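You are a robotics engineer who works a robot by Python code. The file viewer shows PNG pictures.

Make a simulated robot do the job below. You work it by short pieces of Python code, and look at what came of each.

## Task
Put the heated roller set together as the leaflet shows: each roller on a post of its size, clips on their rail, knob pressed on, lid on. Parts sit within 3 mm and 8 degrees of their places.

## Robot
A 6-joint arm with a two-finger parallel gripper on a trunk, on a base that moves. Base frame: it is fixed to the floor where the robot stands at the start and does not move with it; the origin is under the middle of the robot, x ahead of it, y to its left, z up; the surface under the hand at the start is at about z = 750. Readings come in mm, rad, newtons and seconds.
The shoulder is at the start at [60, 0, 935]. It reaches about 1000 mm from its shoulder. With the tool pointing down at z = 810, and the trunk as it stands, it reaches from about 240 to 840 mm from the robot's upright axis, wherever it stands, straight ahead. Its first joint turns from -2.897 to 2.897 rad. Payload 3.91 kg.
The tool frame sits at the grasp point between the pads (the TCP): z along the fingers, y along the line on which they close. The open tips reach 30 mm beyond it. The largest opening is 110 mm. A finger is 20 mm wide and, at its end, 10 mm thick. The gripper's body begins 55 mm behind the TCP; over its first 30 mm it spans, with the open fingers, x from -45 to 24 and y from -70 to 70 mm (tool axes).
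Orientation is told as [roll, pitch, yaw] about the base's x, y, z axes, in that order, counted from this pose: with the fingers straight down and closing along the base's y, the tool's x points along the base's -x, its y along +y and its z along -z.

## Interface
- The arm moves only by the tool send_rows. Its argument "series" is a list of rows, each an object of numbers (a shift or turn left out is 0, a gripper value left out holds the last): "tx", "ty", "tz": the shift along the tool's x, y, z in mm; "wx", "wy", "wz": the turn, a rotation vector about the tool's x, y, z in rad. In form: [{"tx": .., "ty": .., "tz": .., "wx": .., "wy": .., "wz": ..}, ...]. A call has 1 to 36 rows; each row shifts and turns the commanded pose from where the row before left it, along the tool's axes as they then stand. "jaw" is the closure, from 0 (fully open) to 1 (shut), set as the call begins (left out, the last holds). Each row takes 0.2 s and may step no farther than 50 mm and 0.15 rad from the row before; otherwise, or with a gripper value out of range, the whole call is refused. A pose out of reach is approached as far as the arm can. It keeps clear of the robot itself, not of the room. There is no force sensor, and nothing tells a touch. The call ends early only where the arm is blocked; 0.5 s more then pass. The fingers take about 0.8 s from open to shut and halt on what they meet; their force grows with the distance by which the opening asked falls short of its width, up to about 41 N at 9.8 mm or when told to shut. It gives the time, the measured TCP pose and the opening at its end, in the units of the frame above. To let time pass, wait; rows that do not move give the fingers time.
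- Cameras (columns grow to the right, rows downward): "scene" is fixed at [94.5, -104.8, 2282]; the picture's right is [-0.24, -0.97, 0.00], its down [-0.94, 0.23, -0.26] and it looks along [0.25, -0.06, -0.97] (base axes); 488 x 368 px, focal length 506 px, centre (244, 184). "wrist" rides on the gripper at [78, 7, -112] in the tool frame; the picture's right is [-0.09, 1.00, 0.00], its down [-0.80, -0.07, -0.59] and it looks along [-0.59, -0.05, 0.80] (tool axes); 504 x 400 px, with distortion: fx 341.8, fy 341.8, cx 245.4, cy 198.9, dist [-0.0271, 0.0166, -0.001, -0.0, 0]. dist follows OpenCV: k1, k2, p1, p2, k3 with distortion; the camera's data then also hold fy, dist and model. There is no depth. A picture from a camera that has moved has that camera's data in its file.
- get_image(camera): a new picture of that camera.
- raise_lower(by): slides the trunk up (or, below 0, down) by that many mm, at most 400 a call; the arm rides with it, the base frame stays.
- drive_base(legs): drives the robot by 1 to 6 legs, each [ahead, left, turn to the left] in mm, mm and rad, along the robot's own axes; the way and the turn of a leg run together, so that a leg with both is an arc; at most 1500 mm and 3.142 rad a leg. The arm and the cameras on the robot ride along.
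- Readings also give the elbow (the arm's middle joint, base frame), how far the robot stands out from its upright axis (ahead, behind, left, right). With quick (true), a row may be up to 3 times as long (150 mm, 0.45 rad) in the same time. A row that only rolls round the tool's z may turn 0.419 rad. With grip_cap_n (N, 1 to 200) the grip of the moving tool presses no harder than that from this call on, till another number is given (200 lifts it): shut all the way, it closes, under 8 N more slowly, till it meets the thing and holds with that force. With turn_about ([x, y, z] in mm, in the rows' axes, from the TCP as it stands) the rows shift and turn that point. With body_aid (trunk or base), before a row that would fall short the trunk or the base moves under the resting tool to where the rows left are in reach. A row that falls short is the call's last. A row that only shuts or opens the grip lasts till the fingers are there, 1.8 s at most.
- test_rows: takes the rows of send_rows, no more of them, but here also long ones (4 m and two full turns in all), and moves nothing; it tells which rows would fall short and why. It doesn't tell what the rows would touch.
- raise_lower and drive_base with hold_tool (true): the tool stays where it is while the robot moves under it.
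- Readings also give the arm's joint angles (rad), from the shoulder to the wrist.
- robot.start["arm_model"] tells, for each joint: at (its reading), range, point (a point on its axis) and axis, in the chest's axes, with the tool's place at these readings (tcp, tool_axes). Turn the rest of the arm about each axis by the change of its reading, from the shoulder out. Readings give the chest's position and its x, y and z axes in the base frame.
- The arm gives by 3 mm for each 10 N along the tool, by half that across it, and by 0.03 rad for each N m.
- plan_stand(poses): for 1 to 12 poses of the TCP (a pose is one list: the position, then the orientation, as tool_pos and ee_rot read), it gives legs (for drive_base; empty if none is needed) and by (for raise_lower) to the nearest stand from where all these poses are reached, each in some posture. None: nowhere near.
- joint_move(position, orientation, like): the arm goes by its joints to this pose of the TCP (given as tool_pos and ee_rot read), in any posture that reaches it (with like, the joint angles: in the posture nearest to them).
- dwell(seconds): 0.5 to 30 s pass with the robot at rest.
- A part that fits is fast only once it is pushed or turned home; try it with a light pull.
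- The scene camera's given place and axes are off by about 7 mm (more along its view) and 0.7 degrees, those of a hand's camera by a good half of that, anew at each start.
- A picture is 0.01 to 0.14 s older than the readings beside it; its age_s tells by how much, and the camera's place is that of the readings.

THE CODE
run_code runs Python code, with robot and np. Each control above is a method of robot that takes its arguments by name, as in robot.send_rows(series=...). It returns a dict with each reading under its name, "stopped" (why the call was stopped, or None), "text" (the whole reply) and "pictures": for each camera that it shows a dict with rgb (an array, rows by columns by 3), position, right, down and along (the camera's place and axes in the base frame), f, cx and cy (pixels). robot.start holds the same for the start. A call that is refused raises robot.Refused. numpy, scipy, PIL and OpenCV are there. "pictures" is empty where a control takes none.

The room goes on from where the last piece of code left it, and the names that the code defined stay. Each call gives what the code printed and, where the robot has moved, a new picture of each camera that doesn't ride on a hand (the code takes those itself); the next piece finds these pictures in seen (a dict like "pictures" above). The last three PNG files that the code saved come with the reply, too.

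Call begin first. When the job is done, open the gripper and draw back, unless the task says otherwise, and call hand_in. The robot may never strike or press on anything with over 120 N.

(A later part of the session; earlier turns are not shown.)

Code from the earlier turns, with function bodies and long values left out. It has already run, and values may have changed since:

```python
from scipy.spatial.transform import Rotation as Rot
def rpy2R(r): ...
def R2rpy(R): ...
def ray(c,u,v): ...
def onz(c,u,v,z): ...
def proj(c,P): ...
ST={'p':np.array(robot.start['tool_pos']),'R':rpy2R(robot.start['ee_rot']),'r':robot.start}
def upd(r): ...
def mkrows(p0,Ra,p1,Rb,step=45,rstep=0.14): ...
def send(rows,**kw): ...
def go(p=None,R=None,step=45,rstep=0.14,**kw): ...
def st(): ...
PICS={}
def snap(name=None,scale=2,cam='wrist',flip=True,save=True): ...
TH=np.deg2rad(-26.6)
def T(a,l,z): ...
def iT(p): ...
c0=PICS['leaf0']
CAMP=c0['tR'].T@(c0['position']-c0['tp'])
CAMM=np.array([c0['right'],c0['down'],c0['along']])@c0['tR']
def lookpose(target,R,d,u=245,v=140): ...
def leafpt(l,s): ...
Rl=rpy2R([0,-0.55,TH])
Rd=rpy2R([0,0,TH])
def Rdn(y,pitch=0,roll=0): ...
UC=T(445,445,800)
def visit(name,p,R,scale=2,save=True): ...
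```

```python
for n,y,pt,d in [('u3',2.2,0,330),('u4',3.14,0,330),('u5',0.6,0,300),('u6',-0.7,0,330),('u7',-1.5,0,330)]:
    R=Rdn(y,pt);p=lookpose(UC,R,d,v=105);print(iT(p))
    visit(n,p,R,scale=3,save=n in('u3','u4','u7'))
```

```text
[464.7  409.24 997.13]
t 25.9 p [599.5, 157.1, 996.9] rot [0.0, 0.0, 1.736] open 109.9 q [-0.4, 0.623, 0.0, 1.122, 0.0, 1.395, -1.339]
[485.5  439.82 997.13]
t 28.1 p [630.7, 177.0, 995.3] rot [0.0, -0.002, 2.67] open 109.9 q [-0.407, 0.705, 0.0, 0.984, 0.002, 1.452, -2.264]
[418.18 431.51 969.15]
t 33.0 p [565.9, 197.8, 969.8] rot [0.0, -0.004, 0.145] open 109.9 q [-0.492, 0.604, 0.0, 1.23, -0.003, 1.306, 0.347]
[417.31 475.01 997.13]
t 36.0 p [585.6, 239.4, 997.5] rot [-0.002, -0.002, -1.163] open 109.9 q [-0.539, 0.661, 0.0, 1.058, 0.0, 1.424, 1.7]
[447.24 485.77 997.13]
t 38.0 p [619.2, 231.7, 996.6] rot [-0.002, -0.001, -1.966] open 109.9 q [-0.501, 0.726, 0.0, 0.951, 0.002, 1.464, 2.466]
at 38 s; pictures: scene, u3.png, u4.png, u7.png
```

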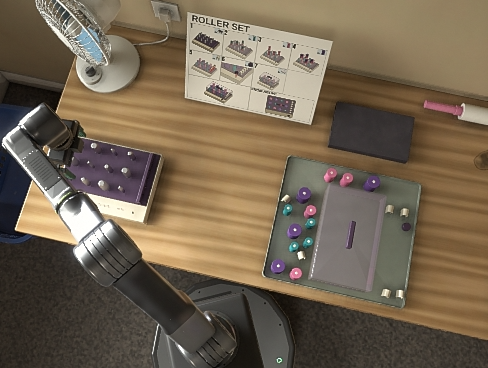

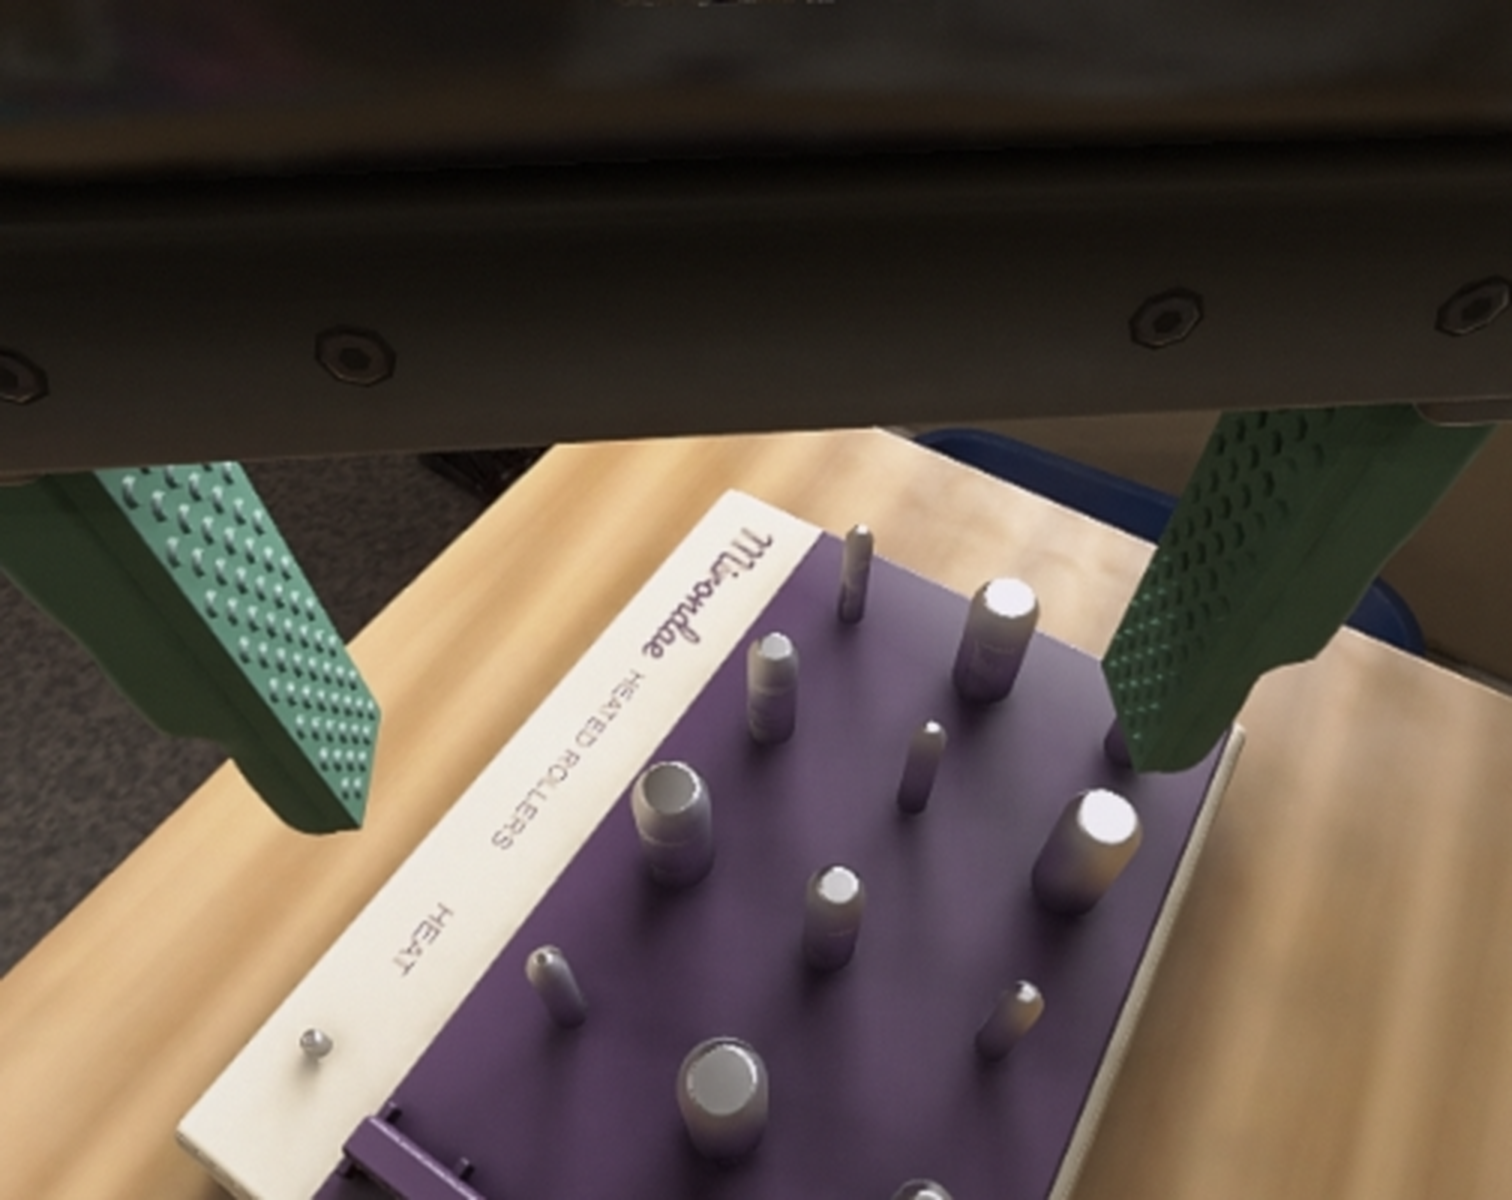

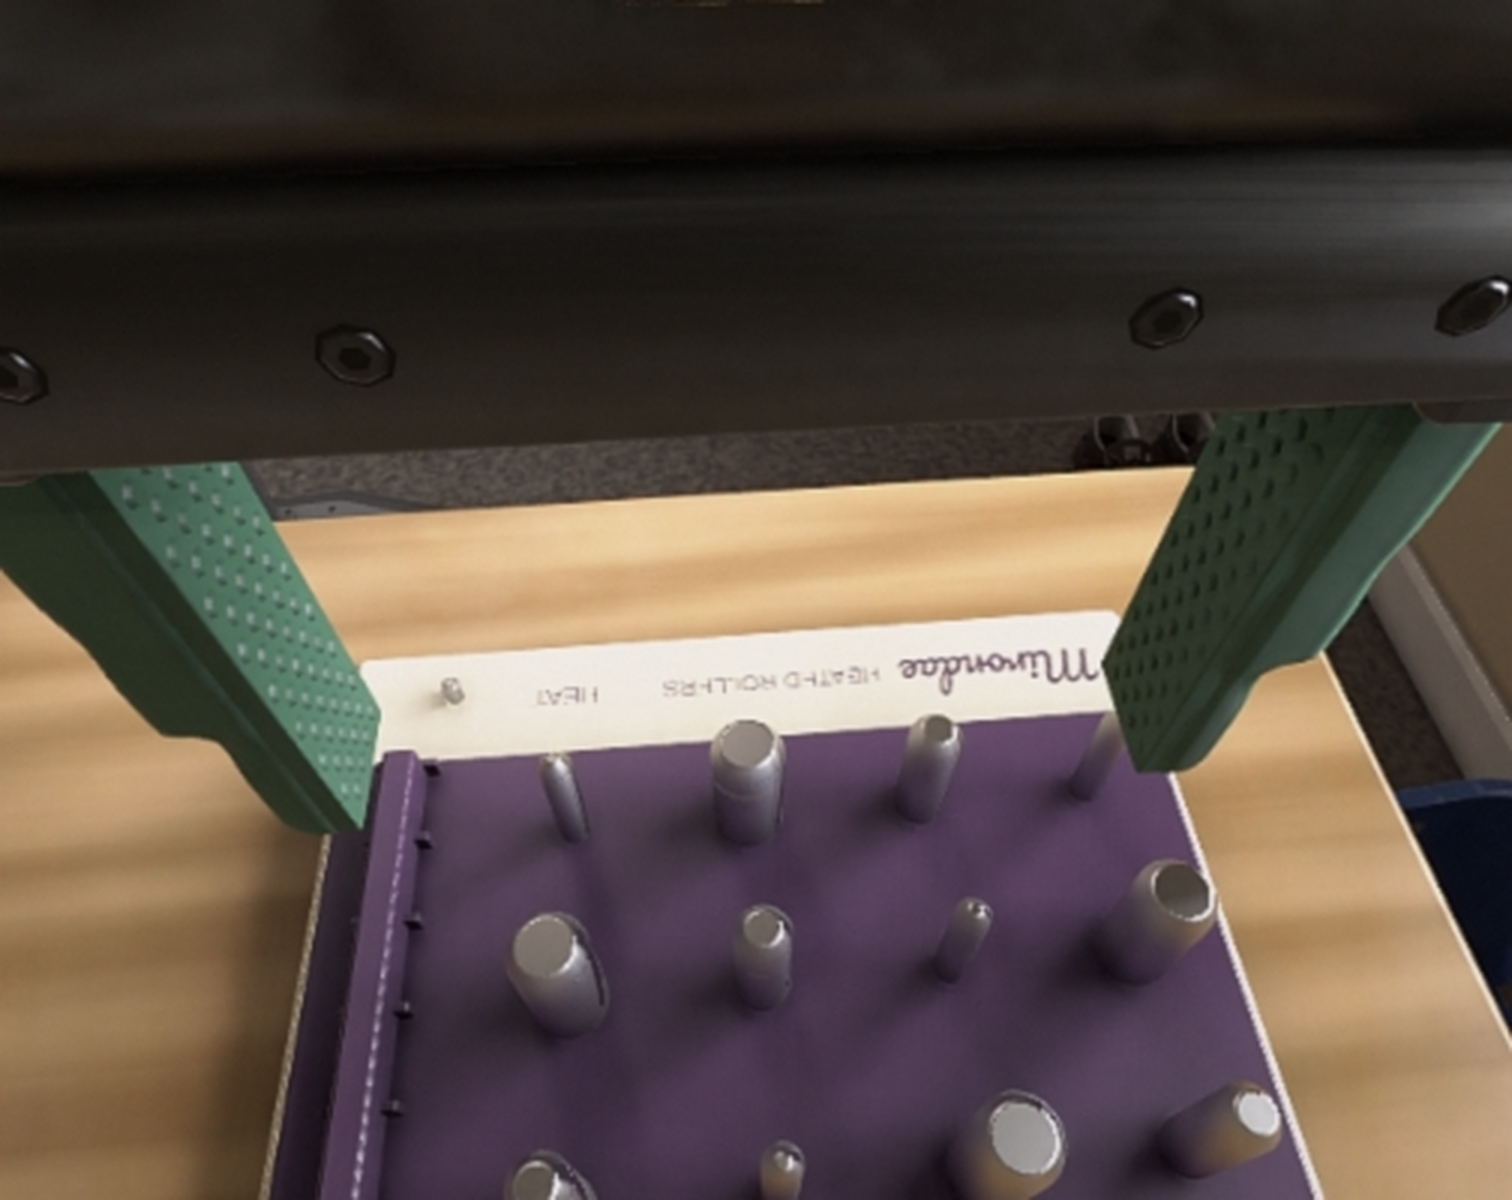

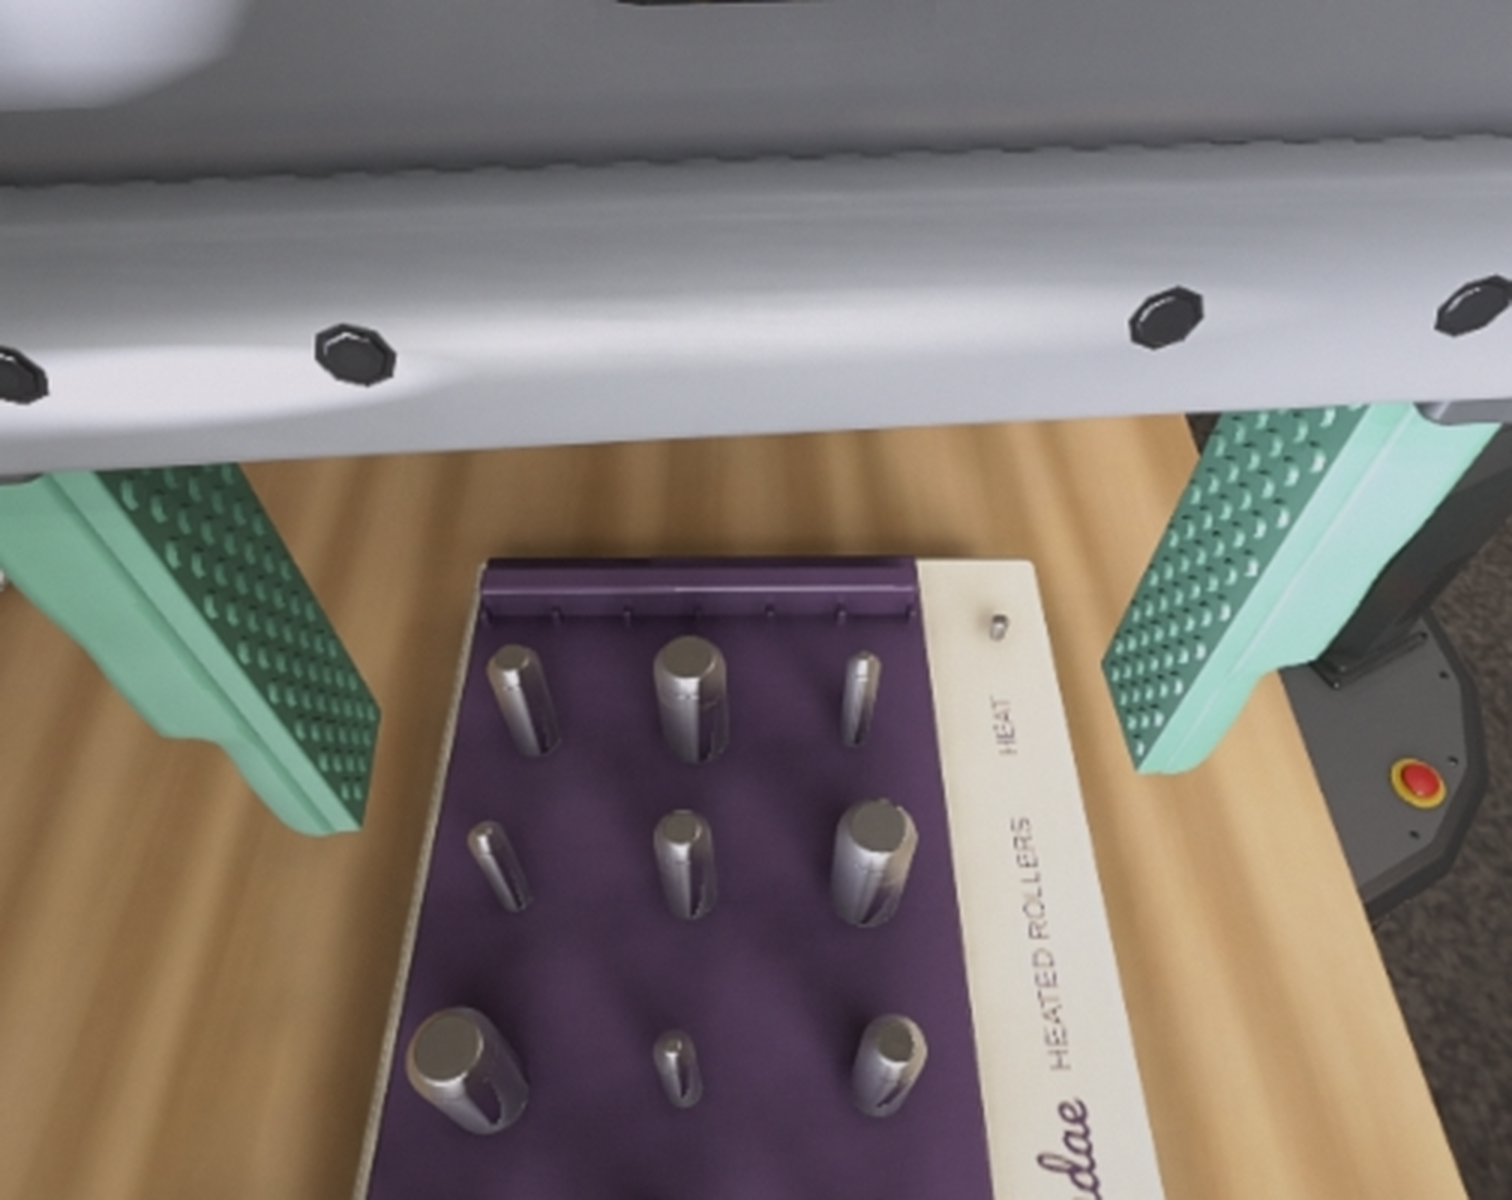

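```python
from scipy.optimize import least_squares
OBS={
'u0':dict(b0=(412,600),b1=(588,589),b2=(757,582),b3=(923,571),m1=(580,735),m2=(769,723),m3=(955,710),f0=(357,930),f1=(573,913),f2=(786,896),f3=(992,881)),
'u1':dict(b0=(370,603),b1=(565,590),b2=(759,580),b3=(945,568),m1=(570,781),m2=(769,767),m3=(966,752),f0=(364,1000),f1=(574,983),f2=(783,966),f3=(988,950)),
'u2':dict(f0=(569,551),m0=(718,511),b0=(859,474),f1=(611,684),m1=(773,635),b1=(926,590),f2=(664,844),m2=(841,785),b2=(1007,731),f3=(729,1041),m3=(924,965),b3=(1101,898)),
'u3':dict(f0=(862,530),m0=(1009,597),f1=(774,647),m1=(932,728),b1=(1108,816),f2=(670,788),m2=(840,884),b2=(1026,991),f3=(544,957),m3=(722,1077)),
'u4':dict(f3=(555,760),f2=(747,741),f1=(936,729),m3=(545,944),m2=(763,926),m1=(978,909),m0=(1182,892),b2=(785,1162),b1=(1025,1137),b0=(1256,1114)),
'u7':dict(b3=(512,657),m3=(688,657),f3=(865,657),b2=(482,829),m2=(681,829),f2=(880,825),b1=(447,1043),m1=(674,1041),f1=(899,1039))}
def uv(X,Y,s=3): return np.array([504-X/s,400-Y/s])
ps=[];Ms=[]
for k,c in PICS.items():
    if k[0]=='u':
        ps.append(c['tR'].T@(c['position']-c['tp']));Ms.append((np.array([c['right'],c['down'],c['along']])@c['tR']).T)
        print(k,ps[-1],1000*Rot.from_matrix(CAMM@Ms[-1]).as_rotvec())
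NP=np.mean(ps,0);NR=Rot.from_matrix(Ms).mean().as_matrix()   # cam->tool
print(NP,NR.T.round(4).tolist())
def toolest(c):
    Rc=np.array([c['right'],c['down'],c['along']]).T
    R2=Rot.from_matrix(Rc@NR.T).as_matrix()
    R=Rot.from_matrix([R2,c['tR']]).mean(weights=[0.6,0.4]).as_matrix()
    return 0.5*(c['tp']+c['position']-R@NP),R
HE={'p':NP.copy(),'R':NR.copy()}
def mkcam(p,R,hp=None,hR=None):
    hp=HE['p'] if hp is None else hp;hR=HE['R'] if hR is None else hR
    Rc=R@hR
    return dict(position=p+R@hp,right=Rc[:,0],down=Rc[:,1],along=Rc[:,2],f=341.8,fy=341.8,cx=245.4,cy=198.9,dist=np.array([-0.0271,0.0166,-0.001,0,0]))
def tri(cs,uvs):
    Am=np.zeros((3,3));b=np.zeros(3)
    for c,q in zip(cs,uvs):
        d=ray(c,*q);M=np.eye(3)-np.outer(d,d);Am+=M;b+=M@c['position']
    return np.linalg.solve(Am,b)
names=sorted({n for o in OBS.values() for n in o});views=list(OBS)
P0={n:tri([PICS[v] for v in views if n in OBS[v]],[uv(*OBS[v][n]) for v in views if n in OBS[v]]) for n in names}
TE={v:toolest(PICS[v]) for v in views}
def res(x):
    hp=NP+x[:3];hR=NR@Rot.from_rotvec(x[3:6]/1000).as_matrix()
    out=[x[:3]/3,x[3:6]/6]
    P=x[6:6+3*len(names)].reshape(-1,3);dv=x[6+3*len(names):].reshape(-1,6)
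    for v,d in zip(views,dv):
        p,R=TE[v];c=mkcam(p+d[:3],R@Rot.from_rotvec(d[3:]/1000).as_matrix(),hp,hR)
        ns=list(OBS[v]);q=proj(c,P[[names.index(n) for n in ns]])
        out.append(((q-np.array([uv(*OBS[v][n]) for n in ns]))/0.35).ravel())
        out.append(d[:3]/0.6);out.append(d[3:]/2)
    return np.concatenate(out)
x0=np.concatenate([np.zeros(6),np.array([P0[n] for n in names]).ravel(),np.zeros(6*len(views))])
sol=least_squares(res,x0);x=sol.x
print('cost',sol.cost,len(sol.fun),'he',x[:6],np.sqrt(np.diag(np.linalg.inv(sol.jac.T@sol.jac)))[:6])
P=x[6:6+3*len(names)].reshape(-1,3)
for n,p in zip(names,P):print(n,iT(p),iT(P0[n]))
print(x[6+3*len(names):].reshape(-1,6))
```

```text
u0 [  79.13    6.07 -110.63] [ 1.56  6.64 -0.73]
u1 [  76.66    7.66 -110.83] [ 1.26  4.65 -1.2 ]
u2 [  77.62    7.24 -110.84] [-1.22  3.45  1.47]
u3 [  78.17    7.86 -111.  ] [ 0.01  4.18 -1.26]
u4 [  78.68    7.47 -112.26] [-0.16  6.45  1.09]
u5 [  77.93    7.91 -111.51] [ 2.15  2.88 -1.49]
u6 [  77.77    7.11 -110.47] [ 2.81  4.5  -0.39]
u7 [  78.76    7.29 -111.59] [ 1.37  5.21 -0.59]
[  78.09    7.33 -111.14] [[-0.087, 0.9962, 0.0], [-0.8015, -0.07, -0.5939], [-0.5917, -0.0517, 0.8045]]
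cost 63.59971694537341 168 he [-0.59 -1.84  0.21 -4.88 -9.82 -9.78] [1.41 0.84 2.75 2.21 3.45 4.75]
b0 [525.2  555.89 842.77] [525.63 560.34 835.94]
b1 [525.1  499.07 843.69] [525.77 500.75 837.66]
b2 [524.92 442.72 842.68] [525.48 443.23 836.57]
b3 [524.8  386.16 843.01] [525.37 388.58 838.21]
f0 [415.83 556.16 843.07] [412.95 561.72 837.11]
f1 [415.57 499.34 843.49] [414.18 501.13 838.14]
f2 [415.68 442.75 843.75] [414.12 443.53 838.56]
f3 [415.7  386.46 843.07] [414.05 386.26 837.79]
m0 [470.52 555.79 843.47] [467.47 556.73 835.75]
m1 [470.13 499.33 843.31] [469.71 501.13 837.6 ]
m2 [470.15 442.97 842.85] [469.59 443.67 837.28]
m3 [470.07 386.3  843.64] [469.39 385.98 838.09]
[[-0.21  0.03 -0.12 -0.08 -1.13 -0.59]
 [-0.12  0.11 -0.72 -1.36  1.18  0.45]
 [ 0.29 -0.54  0.56  2.58  1.   -0.12]
 [ 0.14  0.46 -0.15 -0.86 -0.91 -0.42]
 [-0.45 -0.35  0.93  0.8  -0.56 -0.65]
 [ 0.35  0.28 -0.5   0.4   0.04  1.04]]
at 38 s; pictures: none, as the robot has not moved
```

```python
HE['p']=NP+x[:3];HE['R']=NR@Rot.from_rotvec(x[3:6]/1000).as_matrix()
POST={n:p for n,p in zip(names,P)}
UC=T(470,470,830)
for n,y,pt,ro,d in [('u8',0,-0.35,0,290),('u9',0,0.1,0.45,290),('u10',0,0.1,-0.45,290),('u11',0,0.5,0,270)]:
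    R=Rdn(y,pt,ro);p=lookpose(UC,R,d,v=115);print(iT(p))
    visit(n,p,R,scale=3,save=False)
go(T(400,100,1030),Rdn(0))
for n,y,pt,tg,d in [('t0',0,0.3,T(420,-150,800),370),('t1',0,0.3,T(560,-290,800),370),('t2',0,0.3,T(420,-430,780),380)]:
    R=Rdn(y,pt);p=lookpose(tg,R,d,v=125);print(iT(p))
    visit(n,p,R,scale=3)
```

```text
[384.74 474.29 965.86]
t 41.2 p [554.8, 252.4, 965.7] rot [0.002, -0.349, -0.469] open 109.9 q [-0.698, 0.572, 0.0, 1.4, -0.368, 1.054, 1.33]
[450.95 405.64 975.74]
t 43.1 p [585.7, 159.5, 974.8] rot [0.454, 0.103, -0.461] open 109.9 q [-0.257, 0.536, 0.0, 1.304, 0.452, 1.105, 0.574]
[450.58 542.09 972.02]
u10 SKIP would fall short: row 2 (row 2: joint 5 at its end (1 is at the shoulder); short by 8.0 mm and 0.052 rad; the last pose is in reach with the trunk moved by 50.0 mm; with body_aid the robot looks for a place from which the rows are in reach)
[513.69 473.51 963.84]
t 45.0 p [671.8, 193.4, 966.1] rot [-0.001, 0.493, -0.463] open 109.9 q [-0.298, 1.04, 0.0, 0.461, 0.363, 1.986, 0.85]
[ 416.63 -141.73 1038.2 ]
t 50.2 p [314.8, -313.4, 1039.9] rot [0.002, 0.304, -0.465] open 109.9 q [0.693, 0.377, 0.0, 1.395, -0.068, 1.665, -0.225]
[ 556.63 -281.73 1038.2 ]
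t 52.2 p [371.5, -499.9, 1039.3] rot [-0.001, 0.296, -0.464] open 109.9 q [0.862, 0.803, 0.0, 0.742, -0.12, 1.868, -0.415]
[ 415.41 -421.32 1028.12]
t 54.1 p [183.5, -563.1, 1027.1] rot [0.001, 0.303, -0.466] open 109.9 q [1.175, 0.744, 0.0, 0.89, -0.197, 1.735, -0.719]
at 54 s; pictures: scene, t0.png, t1.png, t2.png
```

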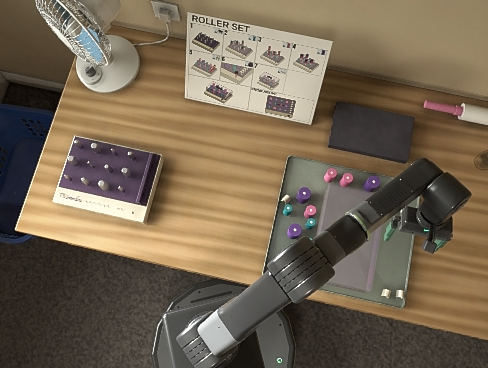

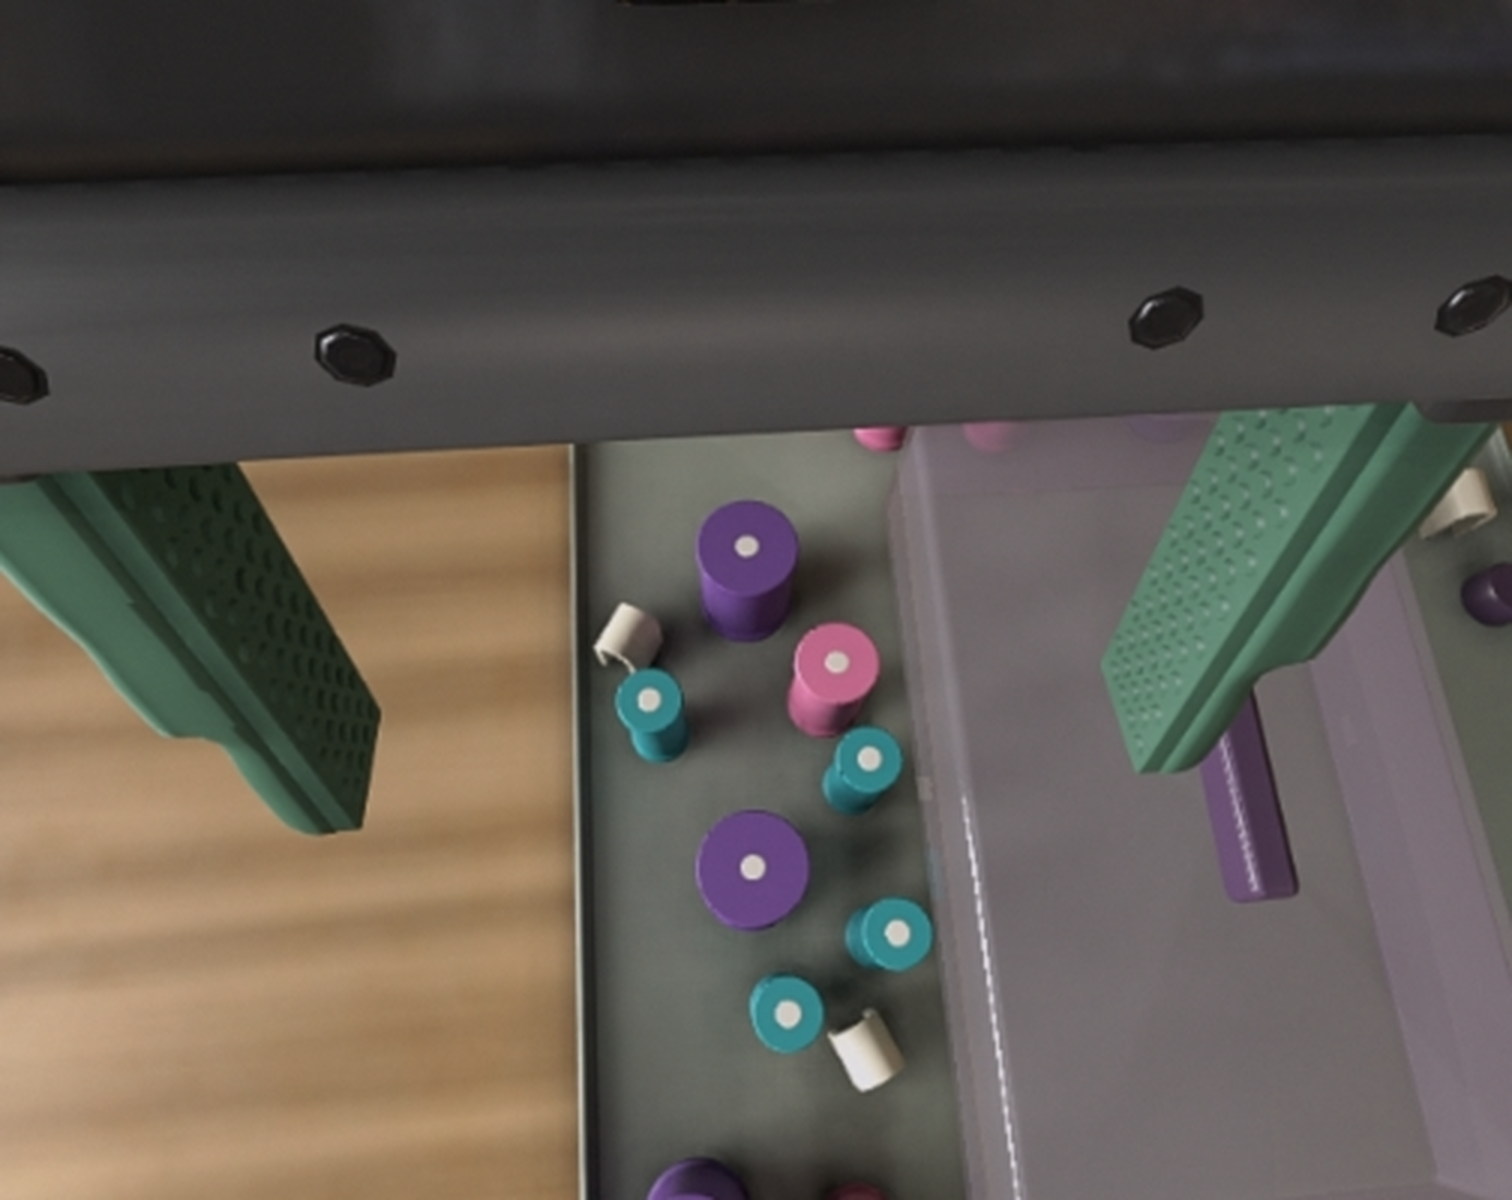

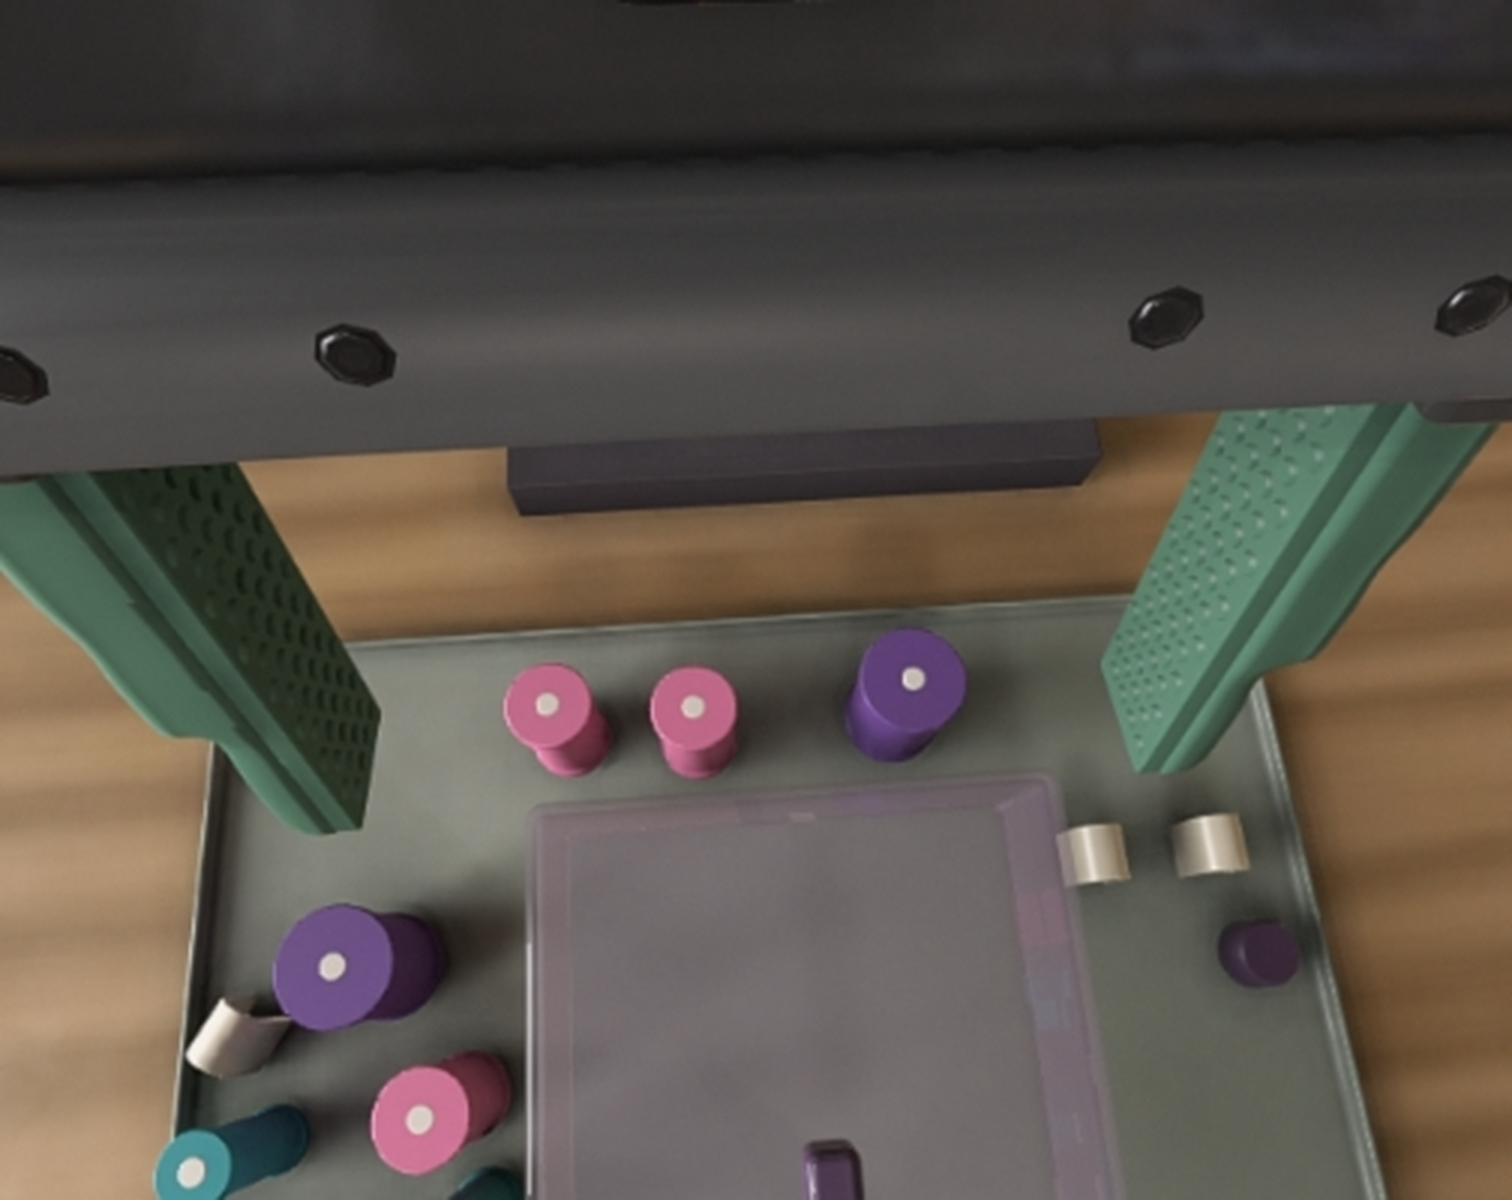

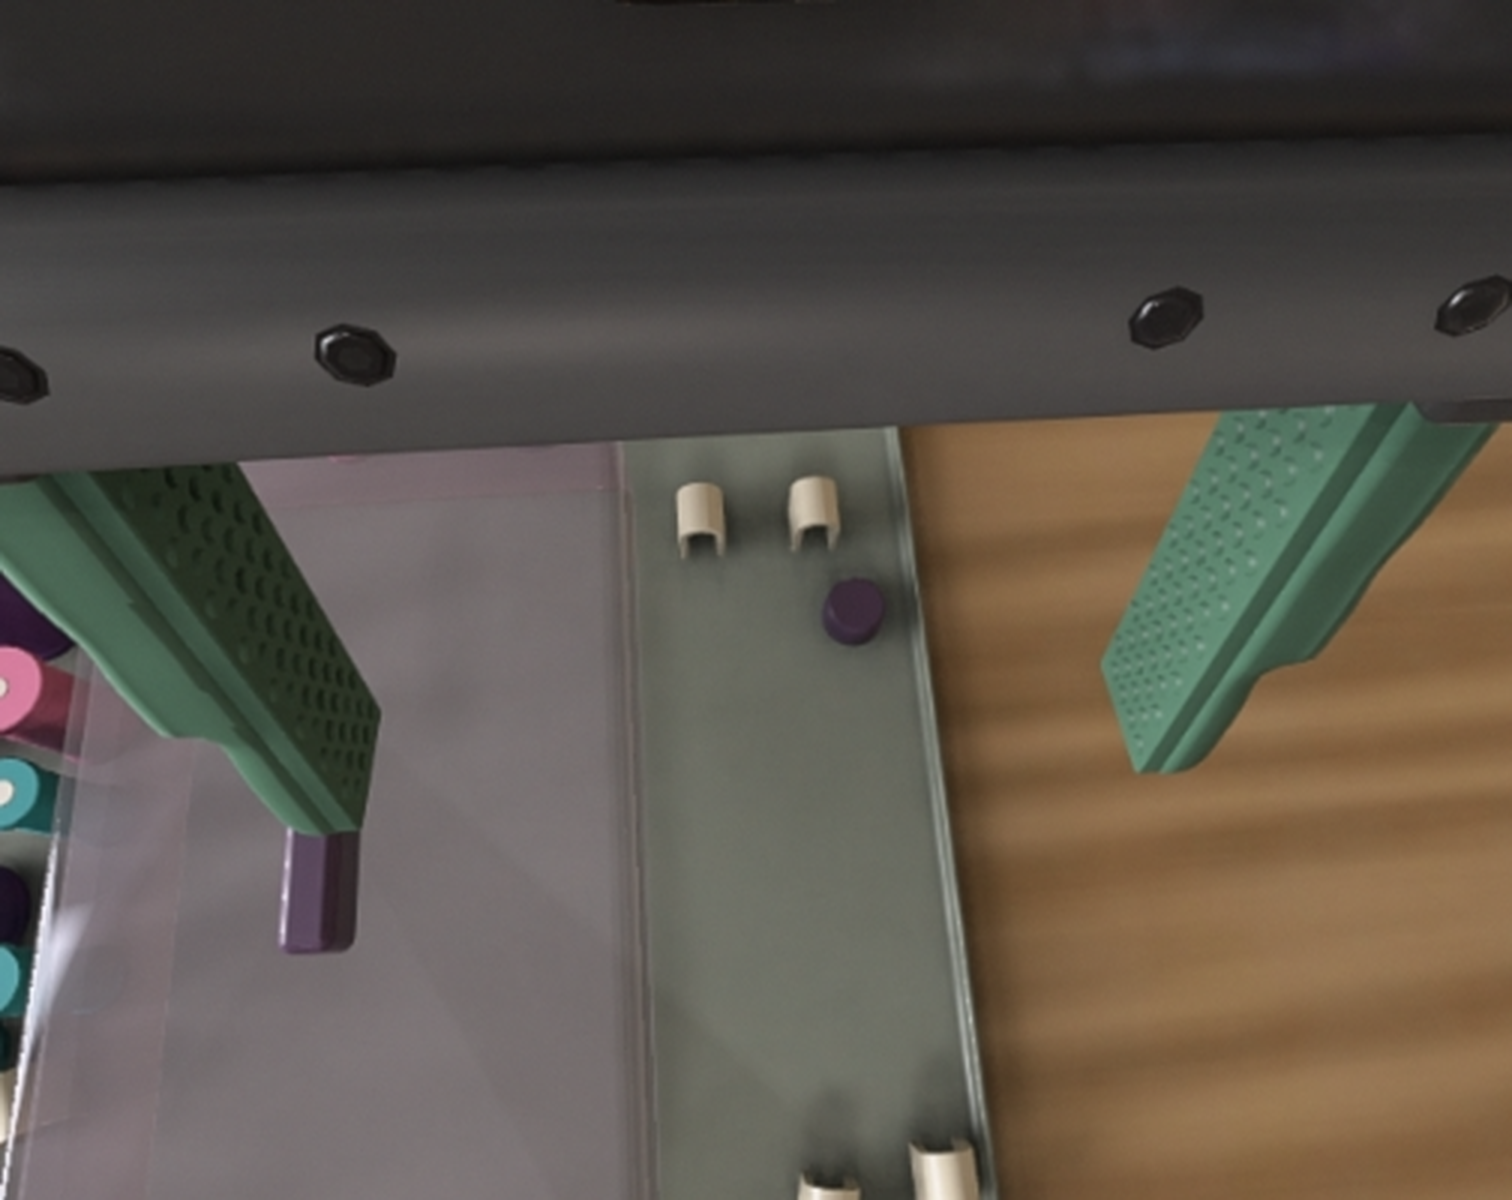

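```python
TC=T(420,-165,820)
for n,y,pt,ro,d,tg in [('t3',0,0,0,290,T(560,-290,820)),('t4',1.4,0,0,300,TC),('t5',2.5,0,0,290,TC),('t6',0.7,-0.4,0,300,TC),('t7',0,0,0.45,290,TC),('t8',0,0,-0.45,290,TC),('t9',0,0.55,0,290,TC),('t10',-1.5,0,0,300,TC),('t11',-2.9,0,0,290,TC),('t12',-1.5,0.4,0,300,T(360,-165,820)),('t13',-1.5,-0.35,0,300,T(380,-165,820)),('t14',-0.6,0,0,270,T(370,-165,820))]:
    R=Rdn(y,pt,ro);p=lookpose(tg,R,d,v=115);print(n,iT(p))
    visit(n,p,R,scale=3,save=n in('t4','t10','t13'))
```

```text
t3 [ 526.49 -285.71  976.86]
t 56.5 p [339.8, -493.2, 977.0] rot [-0.002, 0.001, -0.465] open 109.9 q [0.935, 0.648, 0.0, 1.138, -0.003, 1.356, -0.469]
t4 [ 409.04 -201.01  986.08]
t 60.4 p [278.3, -362.9, 986.7] rot [-0.003, -0.005, 0.941] open 109.9 q [0.878, 0.333, 0.0, 1.574, 0.007, 1.234, -1.82]
t5 [ 444.27 -188.49  976.86]
t 62.9 p [311.5, -366.0, 975.8] rot [0.007, -0.001, 2.035] open 109.9 q [0.819, 0.391, 0.0, 1.531, -0.007, 1.223, -2.852]
t6 [ 341.21 -225.24  958.43]
t 66.7 p [203.7, -354.9, 959.7] rot [-0.002, -0.407, 0.24] open 109.9 q [1.241, 0.286, 0.0, 1.691, 0.442, 1.162, -1.658]
t7 [ 386.49 -229.36  963.11]
t 69.0 p [242.8, -378.9, 962.0] rot [0.449, 0.007, -0.469] open 109.9 q [1.138, 0.496, 0.0, 1.421, 0.346, 1.522, -0.737]
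t8 [386.49 -92.91 959.37]
t 71.4 p [303.2, -253.3, 959.1] rot [-0.451, 0.001, -0.46] open 109.9 q [0.38, 0.218, 0.0, 1.967, -0.52, 1.059, 0.363]
t9 [ 473.42 -160.71  971.24]
t 73.6 p [353.5, -356.9, 971.1] rot [0.002, 0.545, -0.469] open 109.9 q [0.689, 0.67, 0.0, 1.227, -0.117, 1.777, -0.215]
t10 [ 422.03 -127.42  986.08]
t 76.9 p [320.9, -303.0, 986.7] rot [-0.005, 0.006, -1.965] open 109.9 q [0.7, 0.284, 0.0, 1.63, 0.002, 1.232, 1.264]
t11 [ 453.56 -161.15  976.86]
t 79.7 p [332.2, -347.7, 976.8] rot [0.007, -0.001, 2.917] open 109.9 q [0.754, 0.38, 0.0, 1.539, -0.007, 1.216, 2.613]
t12 [ 366.81 -194.87  987.52]
t 83.1 p [238.7, -339.7, 987.4] rot [0.005, 0.405, -1.957] open 109.9 q [1.086, 0.379, 0.0, 1.503, 0.309, 1.529, 0.817]
t13 [378.16 -72.87 963.21]
t 85.4 p [306.5, -232.2, 962.4] rot [-0.003, -0.357, -1.965] open 109.9 q [0.36, 0.169, 0.0, 1.963, -0.41, 1.061, 1.819]
t14 [ 350.67 -147.52  958.41]
t 87.8 p [248.3, -291.4, 958.5] rot [0.004, 0.001, -1.065] open 109.9 q [0.812, 0.202, 0.0, 1.819, 0.007, 1.121, 0.251]
at 88 s; pictures: scene, t4.png, t10.png, t13.png
```

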